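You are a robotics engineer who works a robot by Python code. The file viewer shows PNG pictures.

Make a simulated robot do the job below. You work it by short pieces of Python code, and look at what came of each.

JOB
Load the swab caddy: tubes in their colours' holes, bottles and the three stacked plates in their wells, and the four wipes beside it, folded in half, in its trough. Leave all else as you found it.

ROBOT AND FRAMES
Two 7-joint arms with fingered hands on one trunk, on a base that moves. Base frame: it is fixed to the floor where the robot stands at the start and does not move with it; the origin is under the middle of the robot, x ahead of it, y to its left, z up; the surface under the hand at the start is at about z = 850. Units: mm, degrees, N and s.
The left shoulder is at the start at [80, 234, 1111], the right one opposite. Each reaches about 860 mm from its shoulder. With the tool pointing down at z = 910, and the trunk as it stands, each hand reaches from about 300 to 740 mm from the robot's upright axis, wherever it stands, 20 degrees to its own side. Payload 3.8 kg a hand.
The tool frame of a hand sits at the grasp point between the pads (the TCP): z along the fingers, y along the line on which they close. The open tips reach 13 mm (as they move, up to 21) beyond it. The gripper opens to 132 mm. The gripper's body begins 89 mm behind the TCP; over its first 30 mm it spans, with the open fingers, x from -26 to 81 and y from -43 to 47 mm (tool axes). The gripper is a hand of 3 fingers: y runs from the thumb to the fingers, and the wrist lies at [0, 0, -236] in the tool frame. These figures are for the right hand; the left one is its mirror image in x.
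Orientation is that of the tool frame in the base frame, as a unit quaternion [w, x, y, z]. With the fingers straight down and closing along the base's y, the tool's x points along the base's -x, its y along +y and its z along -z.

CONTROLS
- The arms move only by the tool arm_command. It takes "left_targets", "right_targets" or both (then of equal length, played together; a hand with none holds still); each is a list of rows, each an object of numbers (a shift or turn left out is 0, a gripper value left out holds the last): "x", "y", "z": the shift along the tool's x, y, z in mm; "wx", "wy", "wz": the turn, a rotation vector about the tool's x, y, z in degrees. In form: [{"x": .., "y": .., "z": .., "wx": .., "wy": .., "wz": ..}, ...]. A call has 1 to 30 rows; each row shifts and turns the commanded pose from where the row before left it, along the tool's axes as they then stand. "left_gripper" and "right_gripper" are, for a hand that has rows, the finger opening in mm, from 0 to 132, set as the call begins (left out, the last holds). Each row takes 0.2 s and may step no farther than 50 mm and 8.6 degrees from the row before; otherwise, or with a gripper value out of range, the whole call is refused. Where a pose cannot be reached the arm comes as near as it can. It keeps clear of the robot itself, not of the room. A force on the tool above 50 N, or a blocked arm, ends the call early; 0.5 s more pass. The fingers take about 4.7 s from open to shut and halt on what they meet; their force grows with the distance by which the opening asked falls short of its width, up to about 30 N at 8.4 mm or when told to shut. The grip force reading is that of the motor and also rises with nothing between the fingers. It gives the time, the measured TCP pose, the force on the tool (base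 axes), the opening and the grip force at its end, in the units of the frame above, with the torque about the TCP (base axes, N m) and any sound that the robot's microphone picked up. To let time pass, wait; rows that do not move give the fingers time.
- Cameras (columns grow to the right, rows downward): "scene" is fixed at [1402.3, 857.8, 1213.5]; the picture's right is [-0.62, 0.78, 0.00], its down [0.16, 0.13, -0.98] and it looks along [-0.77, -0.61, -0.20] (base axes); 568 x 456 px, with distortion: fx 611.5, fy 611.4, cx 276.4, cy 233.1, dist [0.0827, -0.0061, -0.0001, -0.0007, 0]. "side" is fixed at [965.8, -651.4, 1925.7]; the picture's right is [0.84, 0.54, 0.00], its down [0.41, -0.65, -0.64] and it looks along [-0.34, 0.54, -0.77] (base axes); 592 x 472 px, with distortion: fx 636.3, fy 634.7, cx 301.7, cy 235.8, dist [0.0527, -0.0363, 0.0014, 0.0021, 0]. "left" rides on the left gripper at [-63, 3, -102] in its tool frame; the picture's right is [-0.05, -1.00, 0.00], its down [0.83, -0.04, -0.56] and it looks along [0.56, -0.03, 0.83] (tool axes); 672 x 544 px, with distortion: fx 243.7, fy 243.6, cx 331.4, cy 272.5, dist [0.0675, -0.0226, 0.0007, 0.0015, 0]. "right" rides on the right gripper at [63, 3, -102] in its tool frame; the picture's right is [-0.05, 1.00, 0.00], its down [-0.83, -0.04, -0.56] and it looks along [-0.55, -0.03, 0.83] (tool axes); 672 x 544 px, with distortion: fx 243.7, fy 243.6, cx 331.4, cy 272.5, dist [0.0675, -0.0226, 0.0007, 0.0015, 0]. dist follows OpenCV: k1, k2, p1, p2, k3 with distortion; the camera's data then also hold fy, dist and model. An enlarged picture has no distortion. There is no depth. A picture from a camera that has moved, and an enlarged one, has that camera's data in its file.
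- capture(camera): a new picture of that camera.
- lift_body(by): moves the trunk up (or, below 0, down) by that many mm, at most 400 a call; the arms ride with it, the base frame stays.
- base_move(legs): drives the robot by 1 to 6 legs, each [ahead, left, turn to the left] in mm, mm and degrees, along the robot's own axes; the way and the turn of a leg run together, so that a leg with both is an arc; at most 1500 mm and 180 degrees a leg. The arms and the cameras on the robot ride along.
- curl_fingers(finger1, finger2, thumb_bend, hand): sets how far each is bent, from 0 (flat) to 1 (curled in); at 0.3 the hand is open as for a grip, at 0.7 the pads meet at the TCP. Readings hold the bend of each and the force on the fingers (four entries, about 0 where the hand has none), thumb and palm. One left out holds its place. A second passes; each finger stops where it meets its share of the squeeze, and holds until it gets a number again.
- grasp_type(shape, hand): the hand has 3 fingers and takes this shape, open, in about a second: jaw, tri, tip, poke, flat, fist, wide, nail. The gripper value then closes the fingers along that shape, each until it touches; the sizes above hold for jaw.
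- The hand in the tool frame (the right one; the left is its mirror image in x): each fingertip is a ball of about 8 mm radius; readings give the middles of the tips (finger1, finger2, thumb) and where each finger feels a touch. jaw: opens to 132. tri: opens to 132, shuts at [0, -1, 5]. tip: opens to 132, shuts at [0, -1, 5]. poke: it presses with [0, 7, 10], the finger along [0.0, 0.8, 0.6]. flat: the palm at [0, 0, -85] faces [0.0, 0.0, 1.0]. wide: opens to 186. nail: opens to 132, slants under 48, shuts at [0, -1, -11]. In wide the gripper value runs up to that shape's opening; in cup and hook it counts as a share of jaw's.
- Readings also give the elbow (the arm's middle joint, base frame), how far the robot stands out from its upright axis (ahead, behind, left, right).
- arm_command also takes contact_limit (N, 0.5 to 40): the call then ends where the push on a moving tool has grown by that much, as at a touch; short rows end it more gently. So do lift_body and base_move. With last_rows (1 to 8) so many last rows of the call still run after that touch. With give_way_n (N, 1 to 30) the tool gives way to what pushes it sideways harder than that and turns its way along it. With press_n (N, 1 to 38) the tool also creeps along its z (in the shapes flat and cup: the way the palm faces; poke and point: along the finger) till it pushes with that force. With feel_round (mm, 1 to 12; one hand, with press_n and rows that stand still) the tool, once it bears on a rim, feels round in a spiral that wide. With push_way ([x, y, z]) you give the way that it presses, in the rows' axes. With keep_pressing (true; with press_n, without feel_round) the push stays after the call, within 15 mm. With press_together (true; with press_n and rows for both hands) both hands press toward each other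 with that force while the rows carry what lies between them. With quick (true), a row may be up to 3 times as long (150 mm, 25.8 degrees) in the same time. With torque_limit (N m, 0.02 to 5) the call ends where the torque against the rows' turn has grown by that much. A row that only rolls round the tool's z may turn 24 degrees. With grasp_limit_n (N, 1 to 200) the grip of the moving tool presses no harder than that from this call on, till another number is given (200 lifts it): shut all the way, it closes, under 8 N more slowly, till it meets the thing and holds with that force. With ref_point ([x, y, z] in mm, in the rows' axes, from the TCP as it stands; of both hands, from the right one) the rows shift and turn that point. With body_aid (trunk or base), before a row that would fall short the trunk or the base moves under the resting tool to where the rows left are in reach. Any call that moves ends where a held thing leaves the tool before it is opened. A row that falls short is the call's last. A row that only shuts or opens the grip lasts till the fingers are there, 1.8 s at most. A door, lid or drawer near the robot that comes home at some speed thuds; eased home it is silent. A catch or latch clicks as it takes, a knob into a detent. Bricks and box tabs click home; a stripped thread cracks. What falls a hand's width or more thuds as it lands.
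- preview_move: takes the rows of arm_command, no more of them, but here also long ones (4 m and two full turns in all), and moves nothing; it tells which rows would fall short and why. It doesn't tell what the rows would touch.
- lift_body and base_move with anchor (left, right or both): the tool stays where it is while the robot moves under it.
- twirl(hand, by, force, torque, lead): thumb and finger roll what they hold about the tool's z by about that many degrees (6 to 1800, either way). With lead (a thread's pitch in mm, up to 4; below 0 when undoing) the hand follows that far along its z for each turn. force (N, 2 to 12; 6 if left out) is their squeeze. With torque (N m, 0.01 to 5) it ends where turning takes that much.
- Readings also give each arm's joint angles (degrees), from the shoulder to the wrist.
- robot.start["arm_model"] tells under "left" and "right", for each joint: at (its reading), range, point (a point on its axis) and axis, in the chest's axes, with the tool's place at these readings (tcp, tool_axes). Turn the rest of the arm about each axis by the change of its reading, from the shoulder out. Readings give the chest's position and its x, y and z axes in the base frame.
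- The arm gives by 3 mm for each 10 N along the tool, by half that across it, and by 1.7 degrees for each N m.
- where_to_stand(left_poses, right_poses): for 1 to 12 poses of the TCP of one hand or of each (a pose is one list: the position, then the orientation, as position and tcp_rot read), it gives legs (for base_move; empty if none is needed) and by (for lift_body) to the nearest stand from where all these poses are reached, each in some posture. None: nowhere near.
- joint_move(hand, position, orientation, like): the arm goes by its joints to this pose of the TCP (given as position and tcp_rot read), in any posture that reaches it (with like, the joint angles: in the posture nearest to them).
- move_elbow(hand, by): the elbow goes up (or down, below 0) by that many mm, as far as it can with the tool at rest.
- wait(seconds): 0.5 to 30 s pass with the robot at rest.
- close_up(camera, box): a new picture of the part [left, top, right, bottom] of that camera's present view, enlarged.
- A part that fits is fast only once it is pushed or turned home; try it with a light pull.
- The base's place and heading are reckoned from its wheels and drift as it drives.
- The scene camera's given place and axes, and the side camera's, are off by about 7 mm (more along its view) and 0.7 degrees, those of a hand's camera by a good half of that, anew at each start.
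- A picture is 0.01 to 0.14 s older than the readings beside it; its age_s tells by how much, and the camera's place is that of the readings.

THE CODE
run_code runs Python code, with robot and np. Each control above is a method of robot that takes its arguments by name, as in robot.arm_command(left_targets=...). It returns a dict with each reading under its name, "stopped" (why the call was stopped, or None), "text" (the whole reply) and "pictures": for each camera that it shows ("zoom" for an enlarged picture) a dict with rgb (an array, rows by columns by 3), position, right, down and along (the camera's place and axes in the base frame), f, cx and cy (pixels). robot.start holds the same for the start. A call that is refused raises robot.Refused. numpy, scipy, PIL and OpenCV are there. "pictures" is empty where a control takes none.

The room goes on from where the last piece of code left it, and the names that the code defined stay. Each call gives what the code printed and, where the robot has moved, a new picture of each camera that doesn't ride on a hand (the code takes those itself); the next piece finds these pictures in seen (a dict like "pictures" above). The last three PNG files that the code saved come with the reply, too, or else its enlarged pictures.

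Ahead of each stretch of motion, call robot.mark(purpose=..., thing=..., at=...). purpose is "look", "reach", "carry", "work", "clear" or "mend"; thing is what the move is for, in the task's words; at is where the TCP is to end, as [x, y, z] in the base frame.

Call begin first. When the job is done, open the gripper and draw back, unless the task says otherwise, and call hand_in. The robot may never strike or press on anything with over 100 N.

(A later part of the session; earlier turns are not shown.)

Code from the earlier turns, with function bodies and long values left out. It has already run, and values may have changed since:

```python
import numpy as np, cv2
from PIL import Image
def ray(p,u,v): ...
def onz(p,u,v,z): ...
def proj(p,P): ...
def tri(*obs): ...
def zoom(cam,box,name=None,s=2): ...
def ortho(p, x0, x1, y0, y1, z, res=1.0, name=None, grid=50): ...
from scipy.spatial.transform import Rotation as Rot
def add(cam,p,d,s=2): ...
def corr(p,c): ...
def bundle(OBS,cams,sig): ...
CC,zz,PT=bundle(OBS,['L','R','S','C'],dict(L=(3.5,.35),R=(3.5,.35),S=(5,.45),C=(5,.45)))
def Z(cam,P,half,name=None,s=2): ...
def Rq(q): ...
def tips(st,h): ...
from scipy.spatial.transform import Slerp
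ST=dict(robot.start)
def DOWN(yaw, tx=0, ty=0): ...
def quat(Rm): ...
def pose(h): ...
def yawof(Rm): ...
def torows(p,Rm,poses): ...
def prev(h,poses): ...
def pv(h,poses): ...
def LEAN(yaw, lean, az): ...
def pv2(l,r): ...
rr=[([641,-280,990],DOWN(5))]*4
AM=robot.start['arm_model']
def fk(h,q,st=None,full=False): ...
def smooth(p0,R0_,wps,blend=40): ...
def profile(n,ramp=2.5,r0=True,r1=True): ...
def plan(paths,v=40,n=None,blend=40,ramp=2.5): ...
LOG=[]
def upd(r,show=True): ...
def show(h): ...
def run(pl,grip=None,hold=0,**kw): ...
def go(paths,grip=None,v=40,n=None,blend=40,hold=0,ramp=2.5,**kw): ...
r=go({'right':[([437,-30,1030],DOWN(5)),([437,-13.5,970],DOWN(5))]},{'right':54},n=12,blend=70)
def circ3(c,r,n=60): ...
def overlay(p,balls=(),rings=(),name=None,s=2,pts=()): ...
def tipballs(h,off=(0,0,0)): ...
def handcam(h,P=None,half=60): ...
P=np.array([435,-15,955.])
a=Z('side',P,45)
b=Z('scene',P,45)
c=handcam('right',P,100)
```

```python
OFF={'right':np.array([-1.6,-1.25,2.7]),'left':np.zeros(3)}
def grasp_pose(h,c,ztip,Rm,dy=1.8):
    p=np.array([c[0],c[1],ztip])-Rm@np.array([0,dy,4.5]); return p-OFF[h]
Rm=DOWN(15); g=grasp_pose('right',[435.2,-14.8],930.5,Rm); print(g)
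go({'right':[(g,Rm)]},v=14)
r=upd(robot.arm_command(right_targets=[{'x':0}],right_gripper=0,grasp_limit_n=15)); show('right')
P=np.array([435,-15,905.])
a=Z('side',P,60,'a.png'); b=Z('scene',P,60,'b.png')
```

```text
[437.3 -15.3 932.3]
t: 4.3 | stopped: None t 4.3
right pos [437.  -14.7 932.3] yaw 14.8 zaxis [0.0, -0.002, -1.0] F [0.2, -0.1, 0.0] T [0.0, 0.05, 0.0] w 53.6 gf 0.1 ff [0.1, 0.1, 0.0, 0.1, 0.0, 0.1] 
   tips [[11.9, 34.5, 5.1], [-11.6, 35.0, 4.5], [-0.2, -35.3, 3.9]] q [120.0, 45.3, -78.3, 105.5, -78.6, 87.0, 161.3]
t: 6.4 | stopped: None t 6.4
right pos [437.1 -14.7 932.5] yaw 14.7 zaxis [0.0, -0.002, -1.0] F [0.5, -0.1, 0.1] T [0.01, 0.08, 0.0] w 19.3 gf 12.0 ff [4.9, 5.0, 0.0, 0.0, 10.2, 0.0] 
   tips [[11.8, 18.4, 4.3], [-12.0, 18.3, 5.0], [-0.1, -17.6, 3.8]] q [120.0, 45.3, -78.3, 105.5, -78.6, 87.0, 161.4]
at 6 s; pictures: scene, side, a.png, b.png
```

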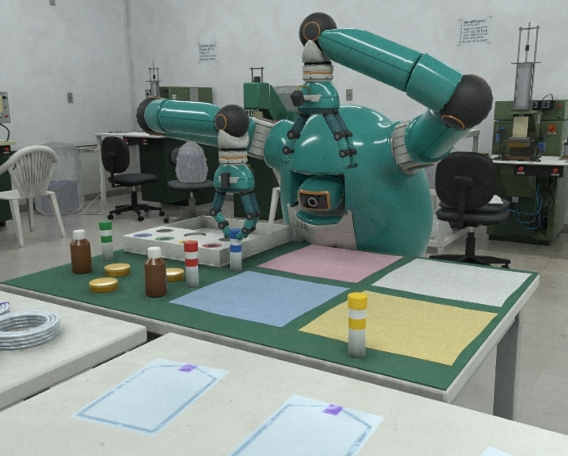

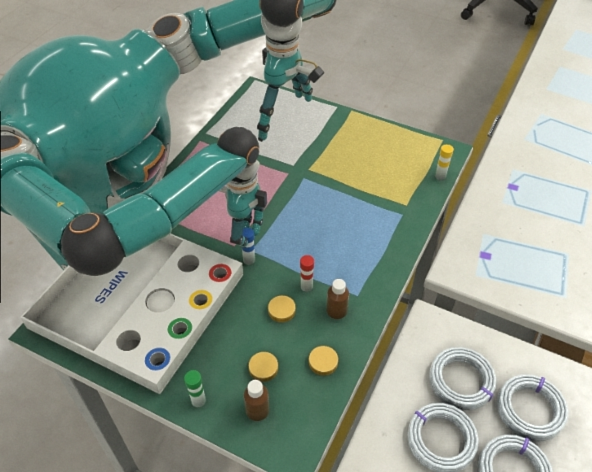

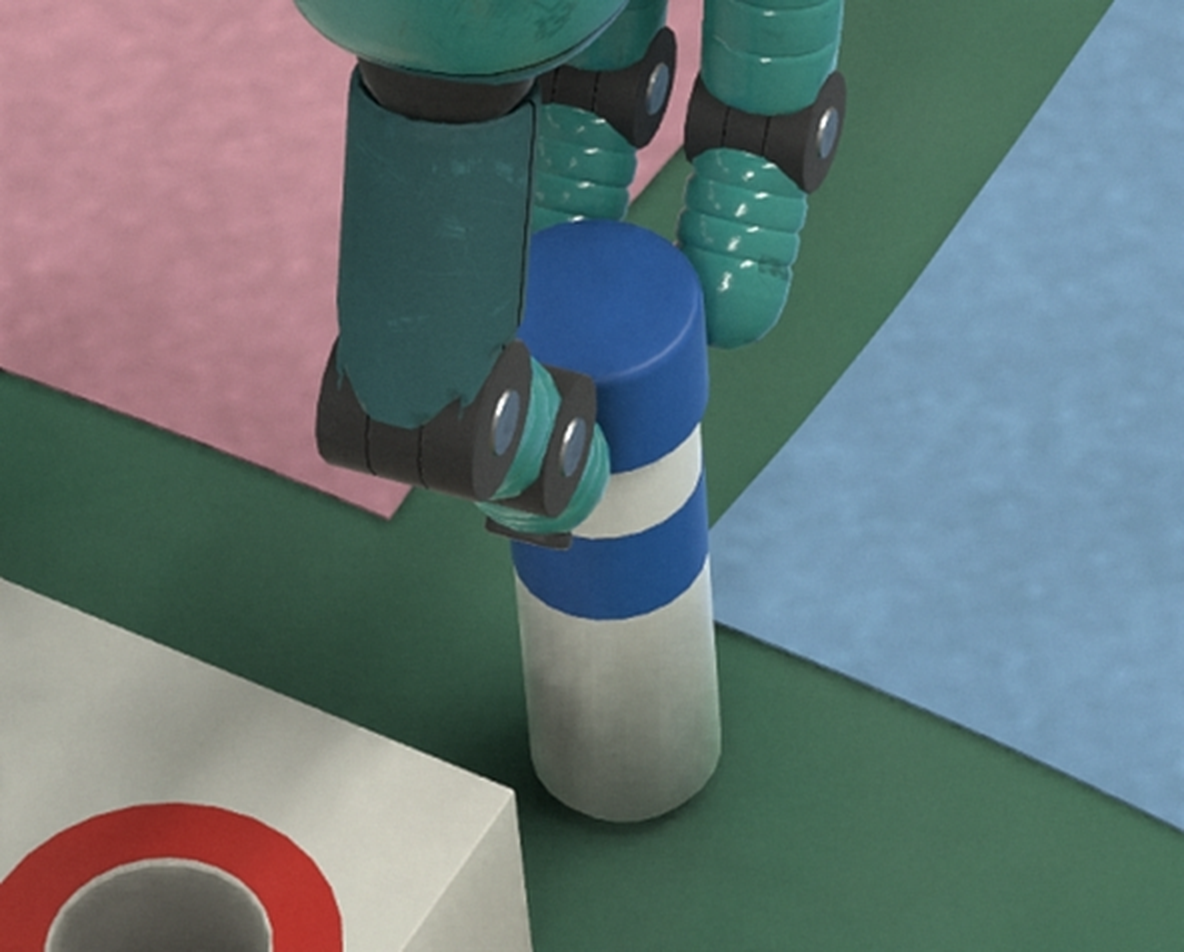

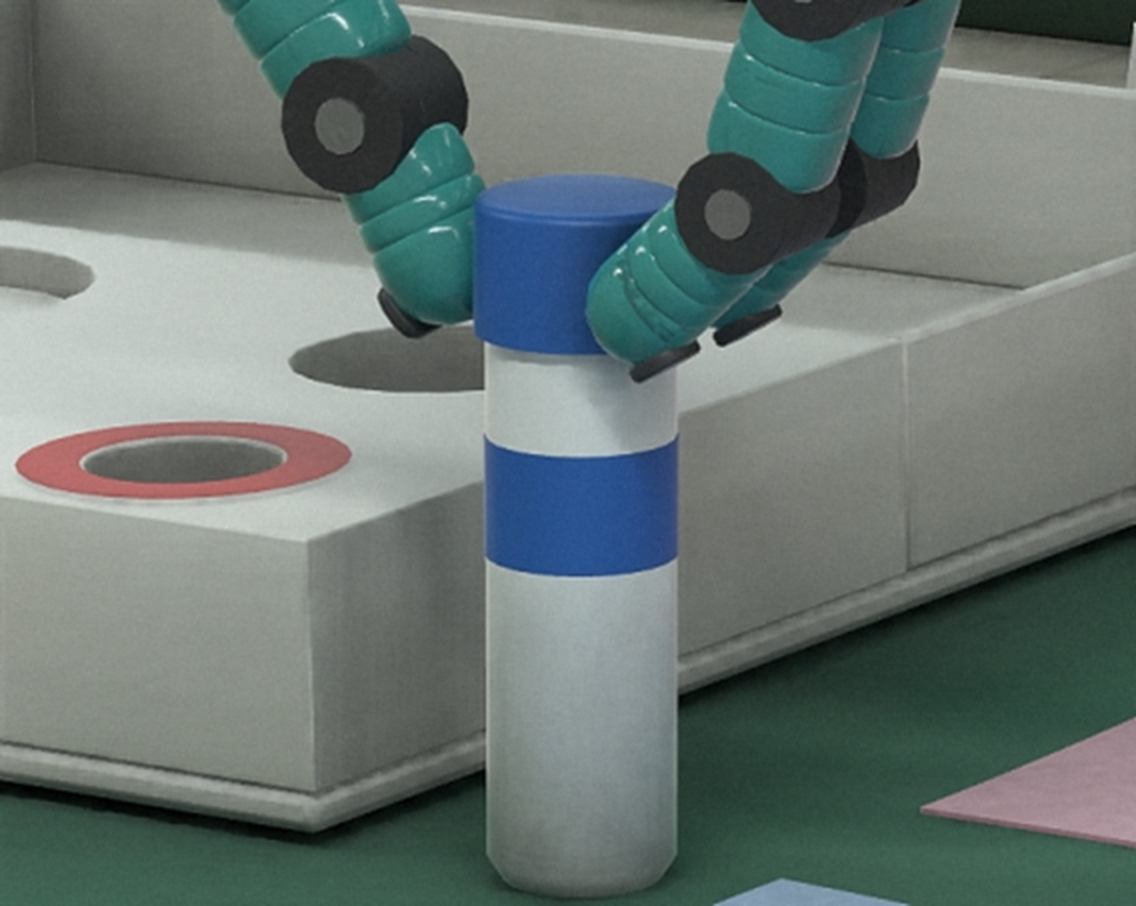

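```python
from scipy.ndimage import gaussian_filter1d
def vview(p,c,z0,z1,half=30,res=0.125):
    d=np.array(c[:2])-p['position'][:2]; d/=np.linalg.norm(d); e=np.array([d[1],-d[0],0])
    s=np.arange(-half,half+1e-6,res); zs=np.arange(z1,z0,-res); Zz,Ss=np.meshgrid(zs,s,indexing='ij')
    P=np.array([c[0],c[1],0])+Ss[...,None]*e+Zz[...,None]*np.array([0,0,1.])
    uv=proj(p,P.reshape(-1,3)).reshape(Zz.shape+(2,)).astype(np.float32)
    return cv2.remap(p['rgb'],uv[...,0],uv[...,1],cv2.INTER_CUBIC),s,zs,e
def edges(im,s,zs,za,zb,r,w=5):
    m=(zs>=za)&(zs<=zb); f=im[m].astype(float)
    g=np.linalg.norm(gaussian_filter1d(f,2,axis=1,order=1),axis=2); g=np.sqrt(g).mean(0)
    best=None
    for c in np.arange(-w,w,0.05):
        for rr in np.arange(r-0.4,r+0.41,0.1):
            v=np.interp(c-rr,s,g)+np.interp(c+rr,s,g)
            if best is None or v>best[0]: best=(v,c,rr)
    return best[1],best[2]
def axis_meas(c,z0,z1,bands,name='a.png',half=30):
    ims=[];E=[];M=[]
    for cam in('side','scene'):
        p=Z(cam,[c[0],c[1],(z0+z1)/2],max((z1-z0)/2+8,half+8)); im,s,zs,e=vview(p,c,z0,z1,half); im=np.ascontiguousarray(im); row=[]
        for za,zb,r in bands:
            cc,rr=edges(im,s,zs,za,zb,r); row.append(cc); print(cam,za,zb,'centre %.2f r %.2f'%(cc,rr))
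        for (za,zb,r),cc in zip(bands,row):
            for x in(cc-r,cc+r):
                for z in(za,zb): cv2.drawMarker(im,(int(round((x+half)/.125)),int((z1-z)/.125)),(255,0,255),cv2.MARKER_CROSS,9,1)
        for z in np.arange(np.ceil(z0/10)*10,z1,10): cv2.putText(im,'-%d'%z,(0,int((z1-z)/.125)+4),0,0.4,(255,0,0),1)
        for z in np.arange(0,im.shape[0],16): cv2.circle(im,(int(half/.125),int(z)),1,(255,0,0),-1)
        ims.append(im);E.append(e[:2]);M.append(row)
    Image.fromarray(np.hstack(ims)).save(name)
    D=np.linalg.solve(np.array(E),np.array(M)).T
    for b,d in zip(bands,D): print('z',(b[0]+b[1])/2,'offset',np.round(d,2).tolist())
    return D
H=PT['hblu']; robot.mark(purpose='carry',thing='blue tube',at=[448,-311,942])
Rm=DOWN(15)
go({'right':[([437,-15,995],Rm,22),([447.8,-311,1000],Rm,40),([447.8,-311,981],Rm)]},v=42)
D=axis_meas(H,880,995,[(903,912,12.4),(925,935,12.4),(942,952,12.4)])
```

```text
t: 9.1 | stopped: None t 9.1
right pos [ 449.  -311.5  980.5] yaw 15.2 zaxis [0.0, 0.0, -1.0] F [0.4, -0.1, -0.2] T [0.0, 0.07, 0.0] w 19.3 gf 14.7 ff [7.2, 7.3, 0.1, 0.0, 14.6, 0.0] 
   tips [[11.8, 18.4, 4.3], [-12.2, 16.1, 4.7], [-0.1, -17.6, 3.8]] q [109.7, 91.8, -71.2, 113.0, -73.5, 93.4, 122.2]
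side 903 912 centre 0.40 r 12.50
side 925 935 centre 0.85 r 12.50
side 942 952 centre 1.05 r 12.70
scene 903 912 centre 0.40 r 12.50
scene 925 935 centre 0.90 r 12.50
scene 942 952 centre 1.20 r 12.70
z 907.5 offset [-0.08, 0.53]
z 930.0 offset [-0.22, 1.16]
z 947.0 offset [-0.34, 1.48]
at 9 s; pictures: scene, side, a.png
```

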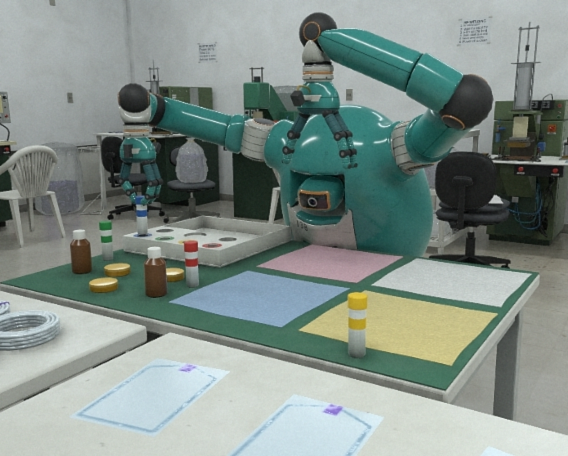

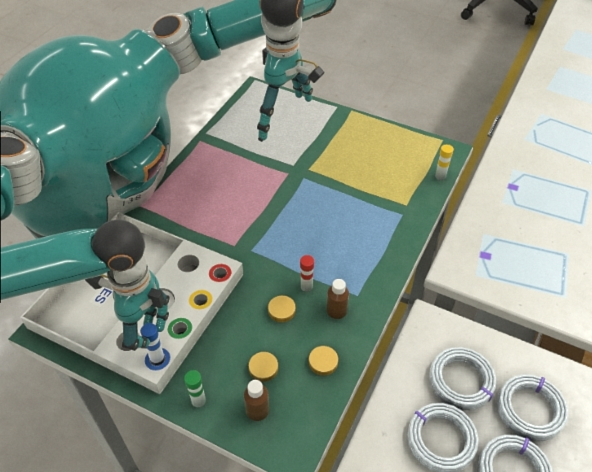

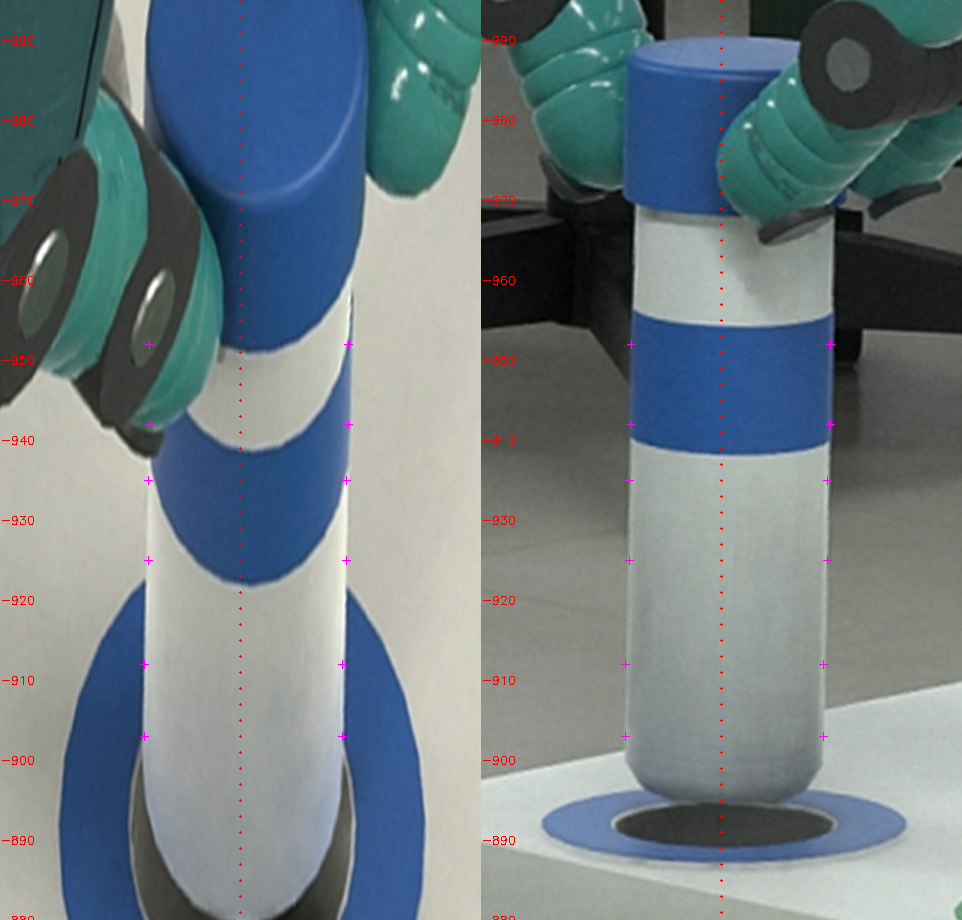

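```python
def lower(h,d,dxy=(0,0),limit=4,step=5,first=None,**kw):
    p,Rm=pose(h); n=int(np.ceil(d/step)); ps=[]
    for i in range(1,n+1):
        f=min(1,i/(first or 1)); ps.append((p+np.array([dxy[0]*f,dxy[1]*f,-d*i/n]),Rm))
    return run({h:ps},contact_limit=limit,**kw)
r=lower('right',45,(0.1,-0.5),first=4)
```

```text
t: 11.6 | stopped: stopped in row 9 (right hand): the force on the tool changed by as much as was asked; the commanded pose now lies on the row's line, as far along as the tool got t 11.6
right pos [ 449.5 -311.3  939.9] yaw 15.2 zaxis [-0.002, -0.0, -1.0] F [0.1, -0.2, 0.4] T [0.03, 0.03, 0.0] w 20.0 gf 14.6 ff [7.6, 8.0, 0.0, 0.0, 15.8, 0.0] 
   tips [[12.0, 17.4, 5.9], [-12.2, 16.1, 4.7], [-0.1, -17.6, 3.8]] q [105.0, 91.5, -72.5, 114.9, -77.0, 88.2, 122.8]
at 12 s; pictures: scene, side
```

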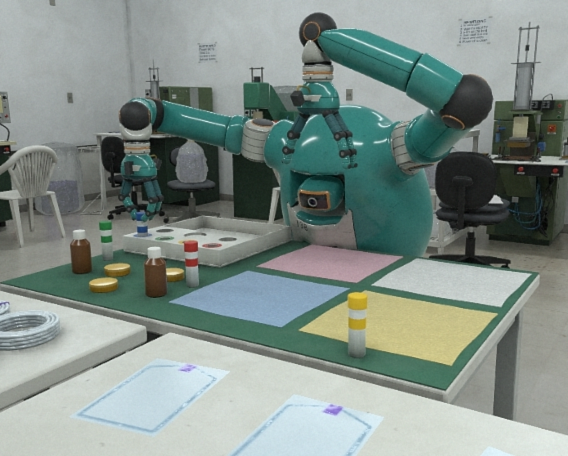

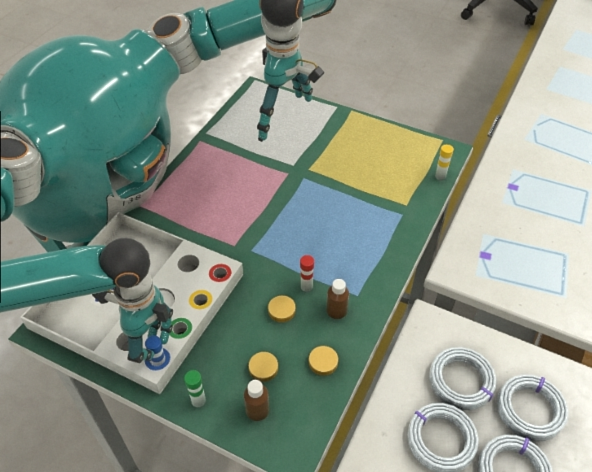

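```python
def release(h,w):
    return upd(robot.arm_command(**{h+'_targets':[{'x':0}],h+'_gripper':w}))
def check(h,P,rings,half=45):
    a=Z('side',P,half); b=Z('scene',P,half)
    ims=[overlay(p,tipballs(h,OFF[h]),rings) for p in(a,b)]
    Image.fromarray(ims[0]).save('a.png');Image.fromarray(ims[1]).save('b.png')
    for p in(a,b): print(((proj(p,tips(ST,h)+OFF[h])+.5)*2-.5).round().tolist(), 'px/mm %.1f'%(p['f']*2/((np.array(P)-p['position'])@p['along'])))
    return a,b
OFF['right']=np.array([-2.8,0.,2.2])
robot.mark(purpose='clear',thing='blue tube',at=[455,-311,980])
release('right',50)
Rm=DOWN(15); g=grasp_pose('right',PT['tgrn'],930.5,Rm,2.3); print(g)
robot.mark(purpose='reach',thing='green tube',at=g.tolist())
go({'right':[([449.5,-311.3,985],Rm,22),(g+[0,0,52],Rm,25),(g+[0,0,30],Rm)]},v=35)
a,b=check('right',PT['tgrn']+[0,0,10],[(PT['tgrn'],14)])
```

```text
t: 12.9 | stopped: None t 12.9
[ 546.2 -323.7  932.8]
t: 14.7 | stopped: None t 14.7
right pos [ 546.3 -324.1  963.1] yaw 15.2 zaxis [-0.004, -0.001, -1.0] F [0.0, -0.3, 0.0] T [0.05, 0.01, 0.0] w 49.9 gf 0.1 ff [0.0, 0.1, 0.1, 0.0, 0.0, 0.0] 
   tips [[12.1, 33.2, 5.4], [-12.1, 33.3, 4.8], [-0.3, -33.8, 4.7]] q [107.4, 78.4, -71.0, 88.9, -79.8, 95.2, 110.7]
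[[604.0, 122.0], [846.0, 187.0], [429.0, 795.0]] px/mm 11.0
[[919.0, 375.0], [758.0, 414.0], [261.0, 348.0]] px/mm 10.6
at 15 s; pictures: scene, side, a.png, b.png
```

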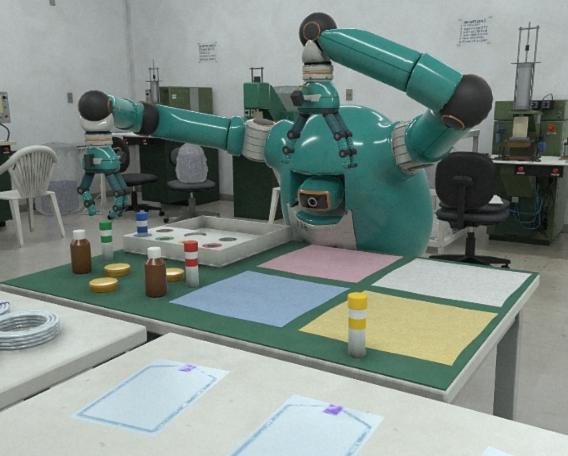

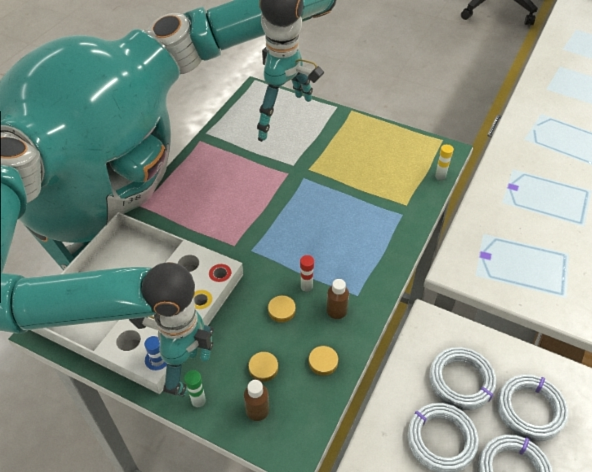

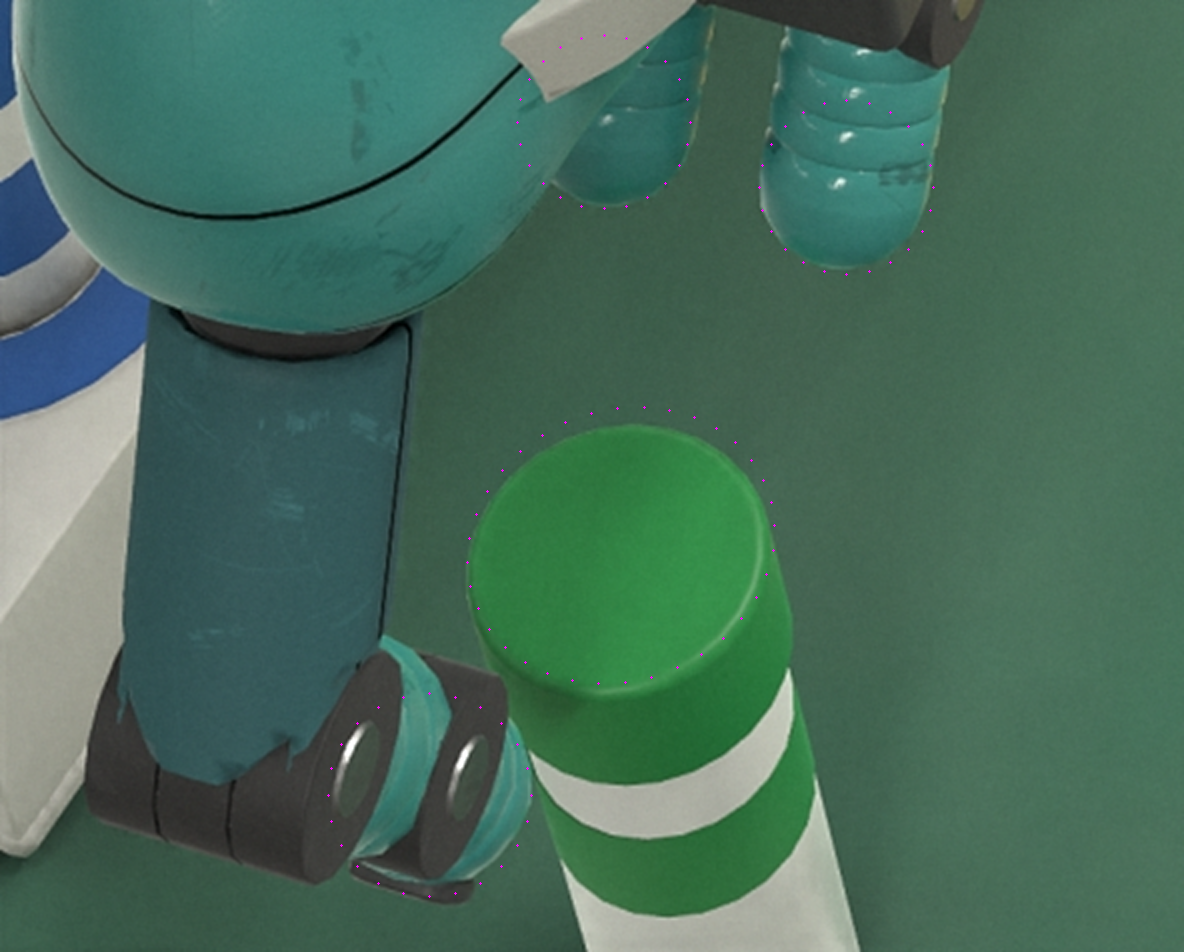

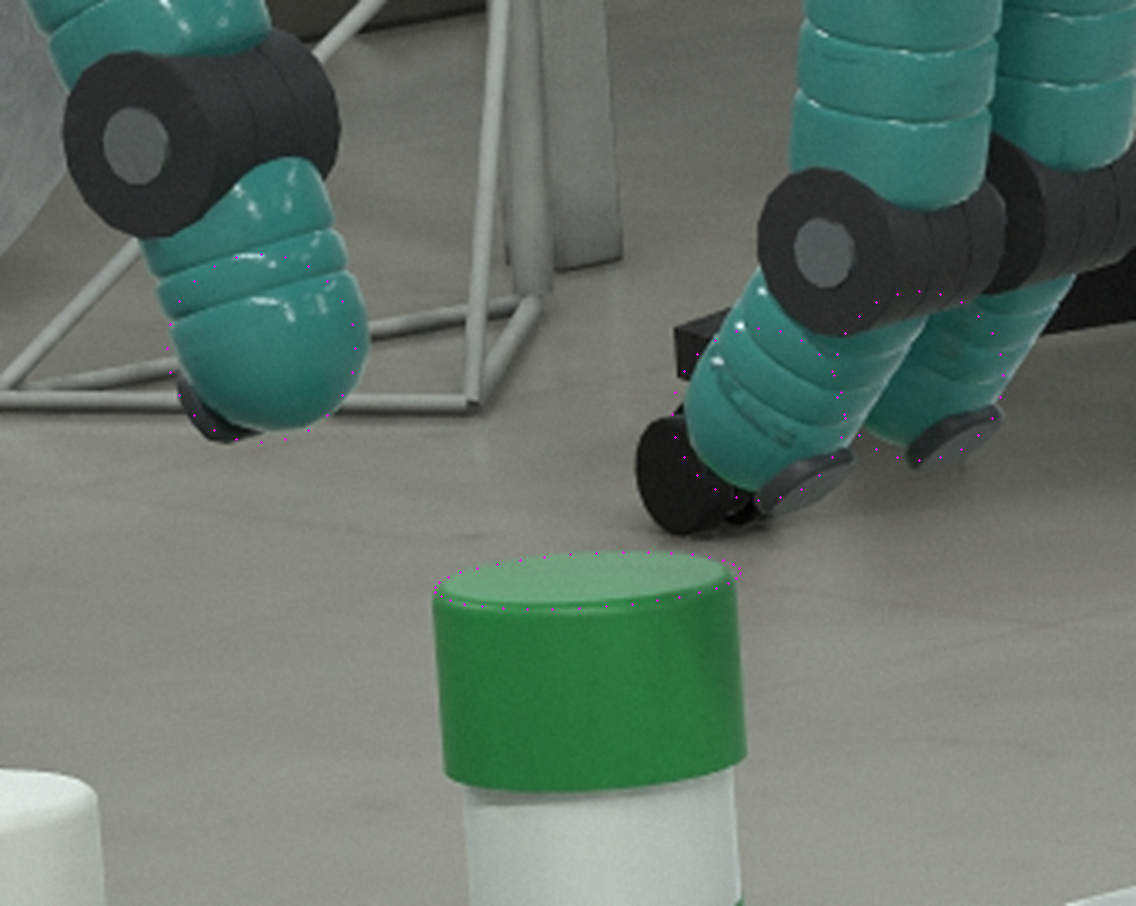

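```python
def grip(h,lim=15):
    r=upd(robot.arm_command(**{h+'_targets':[{'x':0}],h+'_gripper':0},grasp_limit_n=lim)); show(h); return r
OFF['right']=np.array([-3.3,0.7,3.]); g=grasp_pose('right',[543.1,-322.1],931,Rm,2.3)
go({'right':[(g,Rm)]},v=14); grip('right')
if 15<ST['right_gripper_width']<26:
    H=PT['hgrn']; t=H+[3.3,-2.4,0]; t[2]=981
    robot.mark(purpose='carry',thing='green tube',at=[t[0],t[1],940])
    go({'right':[(g+[0,0,62],Rm,25),(t+[0,0,14],Rm,25),(t,Rm)]},v=35)
    D=axis_meas(H,880,995,[(903,912,12.5),(925,935,12.5),(942,952,12.6)])
```

```text
t: 16.0 | stopped: None t 16.0
right pos [ 547.1 -324.6  932.3] yaw 14.7 zaxis [0.004, 0.002, -1.0] F [0.2, -0.3, 0.0] T [0.05, 0.04, 0.0] w 49.9 gf 0.0 ff [0.0, 0.0, 0.0, 0.1, 0.0, 0.1] 
   tips [[12.1, 33.2, 5.4], [-12.1, 33.3, 4.8], [-0.3, -33.8, 4.7]] q [104.2, 78.5, -72.9, 90.3, -81.0, 90.2, 111.3]
t: 17.8 | stopped: None t 17.8
right pos [ 547.  -324.7  932.4] yaw 14.7 zaxis [0.004, 0.002, -1.0] F [-0.2, 0.0, 0.0] T [0.0, -0.03, 0.0] w 20.0 gf 10.3 ff [5.7, 4.3, 0.1, 0.0, 10.0, 0.1] 
   tips [[11.3, 19.3, 5.6], [-12.3, 19.3, 4.8], [0.4, -16.7, 4.3]] q [104.1, 78.5, -72.9, 90.4, -81.0, 90.2, 111.3]
t: 19.9 | stopped: None t 19.9
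right pos [ 441.8 -242.2  981.4] yaw 15.2 zaxis [-0.003, 0.004, -1.0] F [0.0, -0.1, 0.0] T [0.02, 0.0, 0.0] w 19.8 gf 11.8 ff [6.1, 4.8, 0.0, 0.0, 11.0, 0.0] 
   tips [[12.3, 19.1, 4.6], [-11.9, 18.0, 4.9], [0.4, -16.7, 4.3]] q [109.2, 82.6, -67.3, 116.2, -73.9, 94.5, 135.0]
side 903 912 centre -2.00 r 12.60
side 925 935 centre -1.50 r 12.50
side 942 952 centre -0.80 r 12.20
scene 903 912 centre -0.75 r 12.50
scene 925 935 centre -0.20 r 12.60
scene 942 952 centre 0.10 r 12.40
z 907.5 offset [-0.73, -1.97]
z 930.0 offset [-0.83, -1.25]
z 947.0 offset [-0.61, -0.54]
at 20 s; pictures: scene, side, a.png
```

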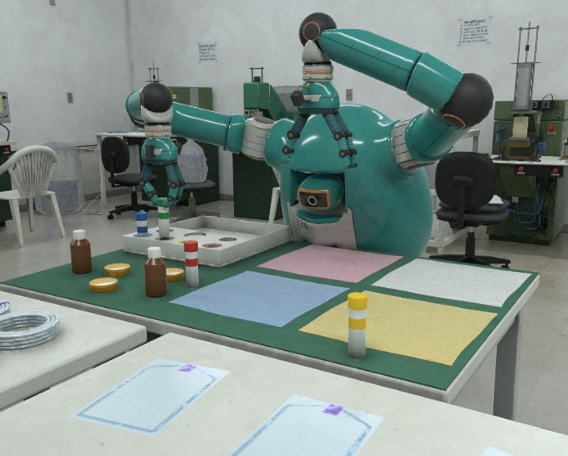

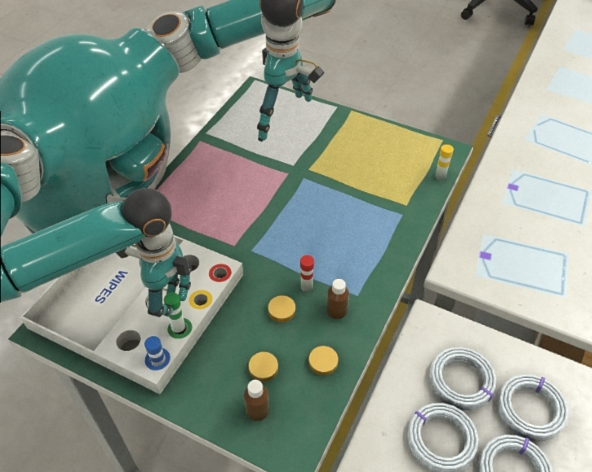

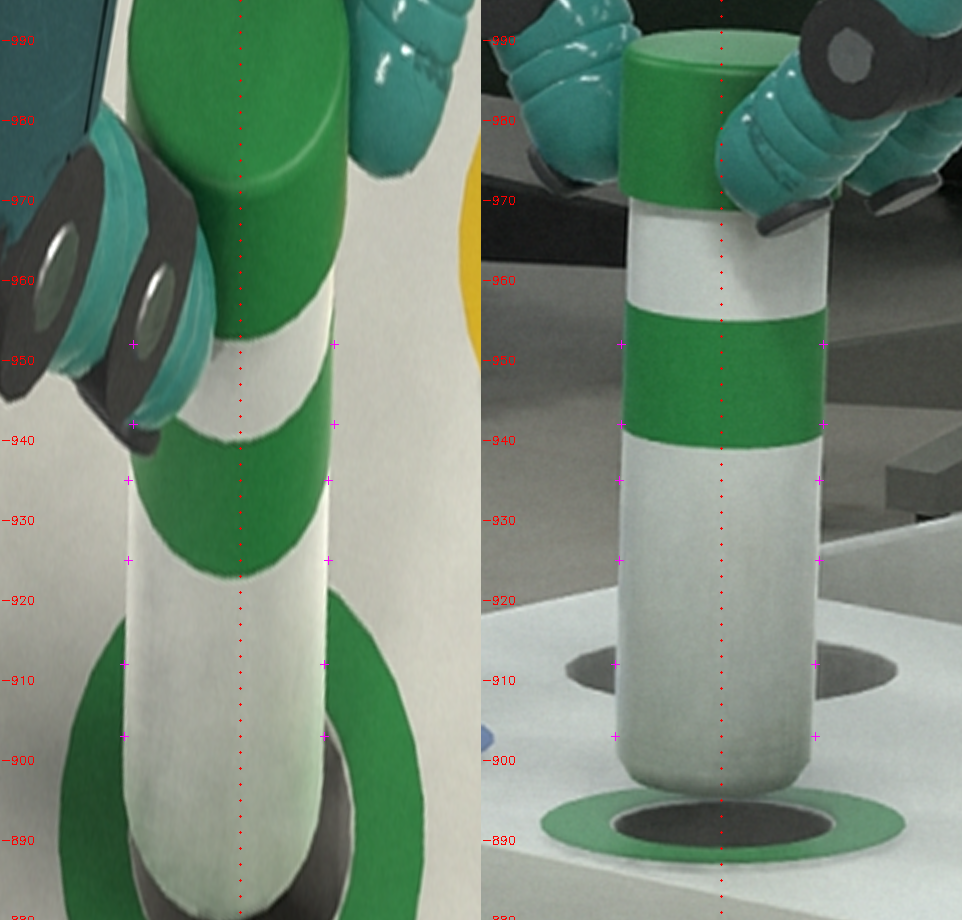

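```python
def insert(h,d,dxy,dxy_end=None,limit=4,d1=3.5,step=5,turn=None,piv=None):
    p,Rm=pose(h); dxy=np.array(dxy,float); e=dxy if dxy_end is None else np.array(dxy_end,float)
    Q=Rm; sh=np.zeros(3)
    if turn is not None:
        T=Rot.from_rotvec(np.radians(turn)).as_matrix(); Q=T@Rm; piv=np.array(piv,float); sh=piv+T@(p-piv)-p
    ps=[(p+sh+np.array([dxy[0],dxy[1],-d1]),Q)]; n=int(np.ceil((d-d1)/step))
    for i in range(1,n+1):
        x=dxy+(e-dxy)*i/n; ps.append((p+sh+np.array([x[0],x[1],-d1-(d-d1)*i/n]),Q))
    return run({h:ps},contact_limit=limit)
r=insert('right',44,(0.7,2.4),(0.7,1.7))
if abs(ST['right_position'][2]-940.3)<2:
    p,_=pose('right'); robot.mark(purpose='clear',thing='green tube',at=[p[0],p[1],985]); release('right',50)
    OFF['right']=np.array([-2.,-1.,3.]); Rm=DOWN(15); g=grasp_pose('right',PT['tred'],931,Rm,2.3)
    robot.mark(purpose='reach',thing='red tube',at=g.tolist())
    go({'right':[(p+[0,0,48],Rm,22),(g+[0,0,56],Rm,28),(g+[0,0,30],Rm)]},v=42)
    a,b=check('right',PT['tred']+[0,0,10],[(PT['tred'],14)])
```

```text
t: 22.6 | stopped: stopped in row 10 (right hand): the force on the tool changed by as much as was asked; the commanded pose now lies on the row's line, as far along as the tool got t 22.6
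right pos [ 443.1 -240.4  940.3] yaw 15.3 zaxis [-0.002, 0.002, -1.0] F [-0.1, -0.2, 0.9] T [-0.02, -0.02, 0.01] w 20.5 gf 14.0 ff [6.8, 5.8, 0.0, 0.0, 12.9, 0.0] 
   tips [[12.3, 19.1, 4.6], [-11.9, 18.0, 4.9], [0.4, -16.7, 4.3]] q [107.5, 82.5, -71.6, 118.1, -77.4, 89.2, 135.4]
t: 23.9 | stopped: None t 23.9
t: 26.2 | stopped: None t 26.2
right pos [576.7  -9.2 962.9] yaw 14.7 zaxis [0.004, 0.002, -1.0] F [0.1, -0.2, -0.1] T [0.04, 0.02, 0.0] w 50.4 gf 0.1 ff [0.0, 0.1, 0.1, 0.0, 0.0, 0.0] 
   tips [[12.3, 33.0, 5.0], [-12.4, 32.9, 4.3], [-0.2, -33.9, 3.9]] q [120.6, 34.1, -75.4, 66.3, -81.4, 94.8, 134.2]
[[568.0, 147.0], [814.0, 202.0], [482.0, 701.0]] px/mm 10.5
[[909.0, 358.0], [780.0, 400.0], [259.0, 322.0]] px/mm 10.1
at 26 s; pictures: scene, side, a.png, b.png
```

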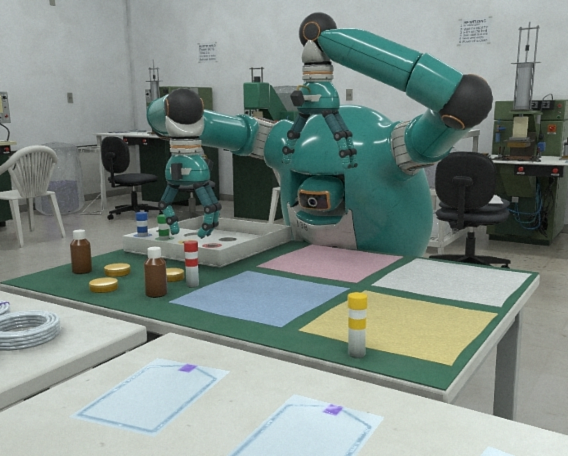

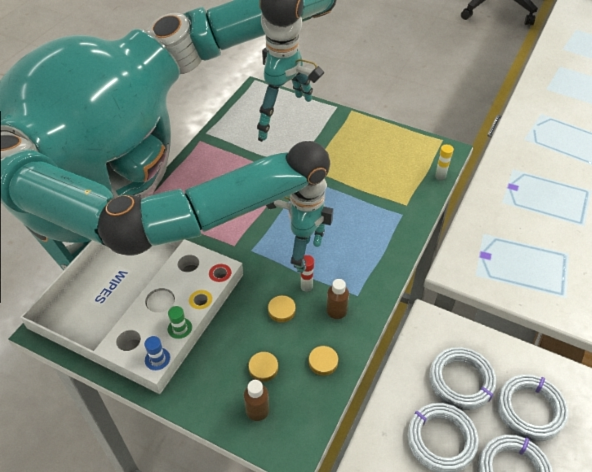

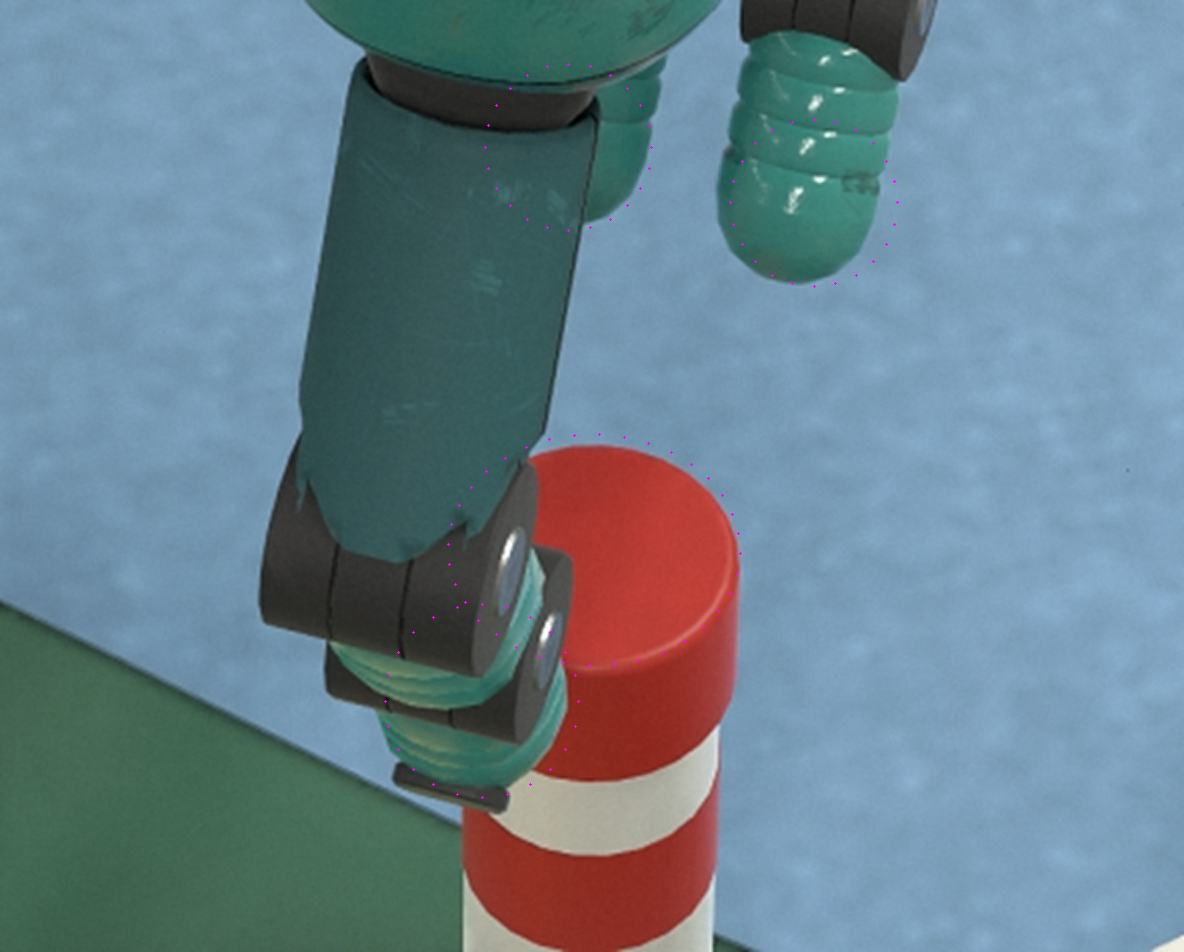

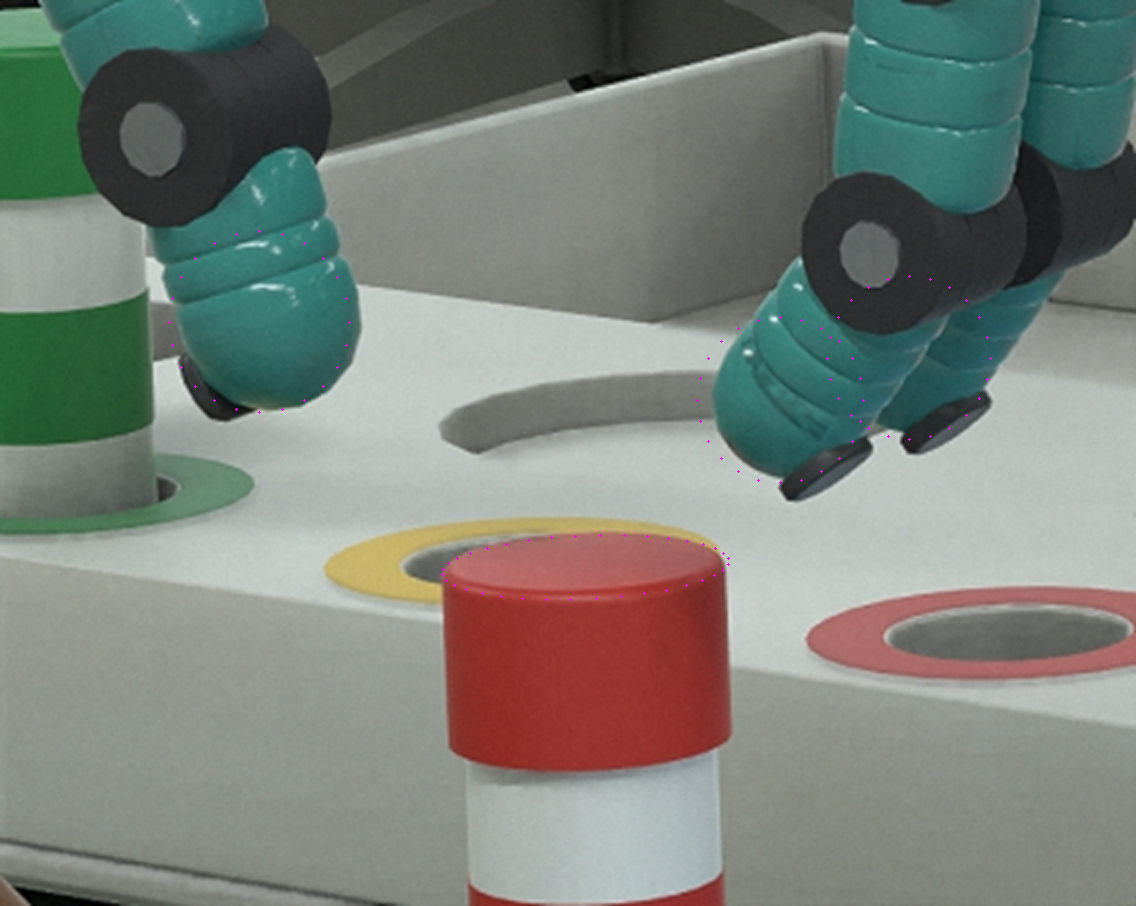

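```python
OFF['right']=np.array([-3.6,-0.65,3.]); g=grasp_pose('right',[574.1,-8.1],931,Rm,3.3)
go({'right':[(g,Rm)]},v=14); grip('right')
if 15<ST['right_gripper_width']<26:
    H=PT['hred']; Rr=DOWN(18); t=H+[3.4,-2.2,0]; t[2]=981
    RL=LEAN(15,8,15); gl=grasp_pose('left',PT['tyel'],930.5,RL,3.3)
    robot.mark(purpose='carry',thing='red tube',at=[t[0],t[1],940])
    go({'right':[(g+[0,0,62],Rm,25),(t+[0,0,14],Rr,25),(t,Rr)],'left':[(gl+[-35,-12,75],RL,60),(gl+[0,0,32],RL)]},{'left':52},v=40,n=13)
    D=axis_meas(H,880,995,[(903,912,12.5),(925,935,12.5),(942,952,12.6)],'c.png')
    a,b=check('left',PT['tyel']+[0,0,10],[(PT['tyel'],14)])
```

```text
t: 27.4 | stopped: None t 27.4
right pos [578.1 -11.5 932.1] yaw 15.3 zaxis [-0.004, -0.003, -1.0] F [-0.3, 0.0, -0.2] T [0.0, -0.03, 0.0] w 50.4 gf 0.1 ff [0.1, 0.1, 0.0, 0.0, 0.0, 0.0] 
   tips [[12.3, 33.0, 5.0], [-12.4, 32.9, 4.3], [-0.2, -33.9, 3.9]] q [117.9, 33.8, -76.4, 66.9, -82.8, 92.5, 133.6]
t: 29.3 | stopped: None t 29.3
right pos [578.2 -11.8 932.1] yaw 15.3 zaxis [-0.004, -0.003, -1.0] F [-0.2, 0.1, -0.3] T [-0.02, -0.02, 0.01] w 19.6 gf 11.0 ff [4.9, 3.8, 0.1, 0.0, 9.1, 0.1] 
   tips [[12.2, 18.7, 5.1], [-11.9, 18.5, 4.9], [0.4, -17.1, 4.3]] q [117.9, 33.8, -76.4, 67.0, -82.8, 92.5, 133.6]
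t: 32.4 | stopped: None t 32.4
right pos [427.6 -98.6 981.8] yaw 17.9 zaxis [-0.0, 0.002, -1.0] F [-0.2, -0.1, -0.3] T [0.01, -0.04, 0.0] w 20.0 gf 10.6 ff [5.8, 3.6, 0.0, 0.1, 9.6, 0.2] 
   tips [[11.6, 18.6, 4.8], [-11.9, 18.5, 4.9], [0.4, -17.1, 4.3]] q [117.7, 60.2, -70.1, 114.0, -74.1, 93.9, 153.1]
left pos [670.3 427.7 966.5] yaw 14.8 zaxis [0.13, 0.037, -0.991] F [0.1, 0.0, 0.4] T [-0.01, 0.02, 0.01] w 50.8 gf 0.0 ff [0.0, 0.0, 0.0, 0.0, 0.1, 0.0] 
   tips [[-11.7, 34.1, 5.6], [11.3, 33.9, 6.2], [0.3, -35.0, 5.4]] q [109.0, 64.4, -70.9, 44.7, -90.4, 91.1, -70.2]
side 903 912 centre 2.55 r 12.60
side 925 935 centre 2.30 r 12.20
side 942 952 centre 1.20 r 12.90
scene 903 912 centre -0.35 r 12.10
scene 925 935 centre -0.40 r 12.60
scene 942 952 centre -0.60 r 12.70
z 907.5 offset [2.07, 1.54]
z 930.0 offset [1.92, 1.33]
z 947.0 offset [1.28, 0.41]
[[809.0, 196.0], [557.0, 179.0], [555.0, 668.0]] px/mm 10.8
[[864.0, 401.0], [920.0, 373.0], [211.0, 308.0]] px/mm 10.2
at 32 s; pictures: scene, side, c.png, a.png, b.png
```

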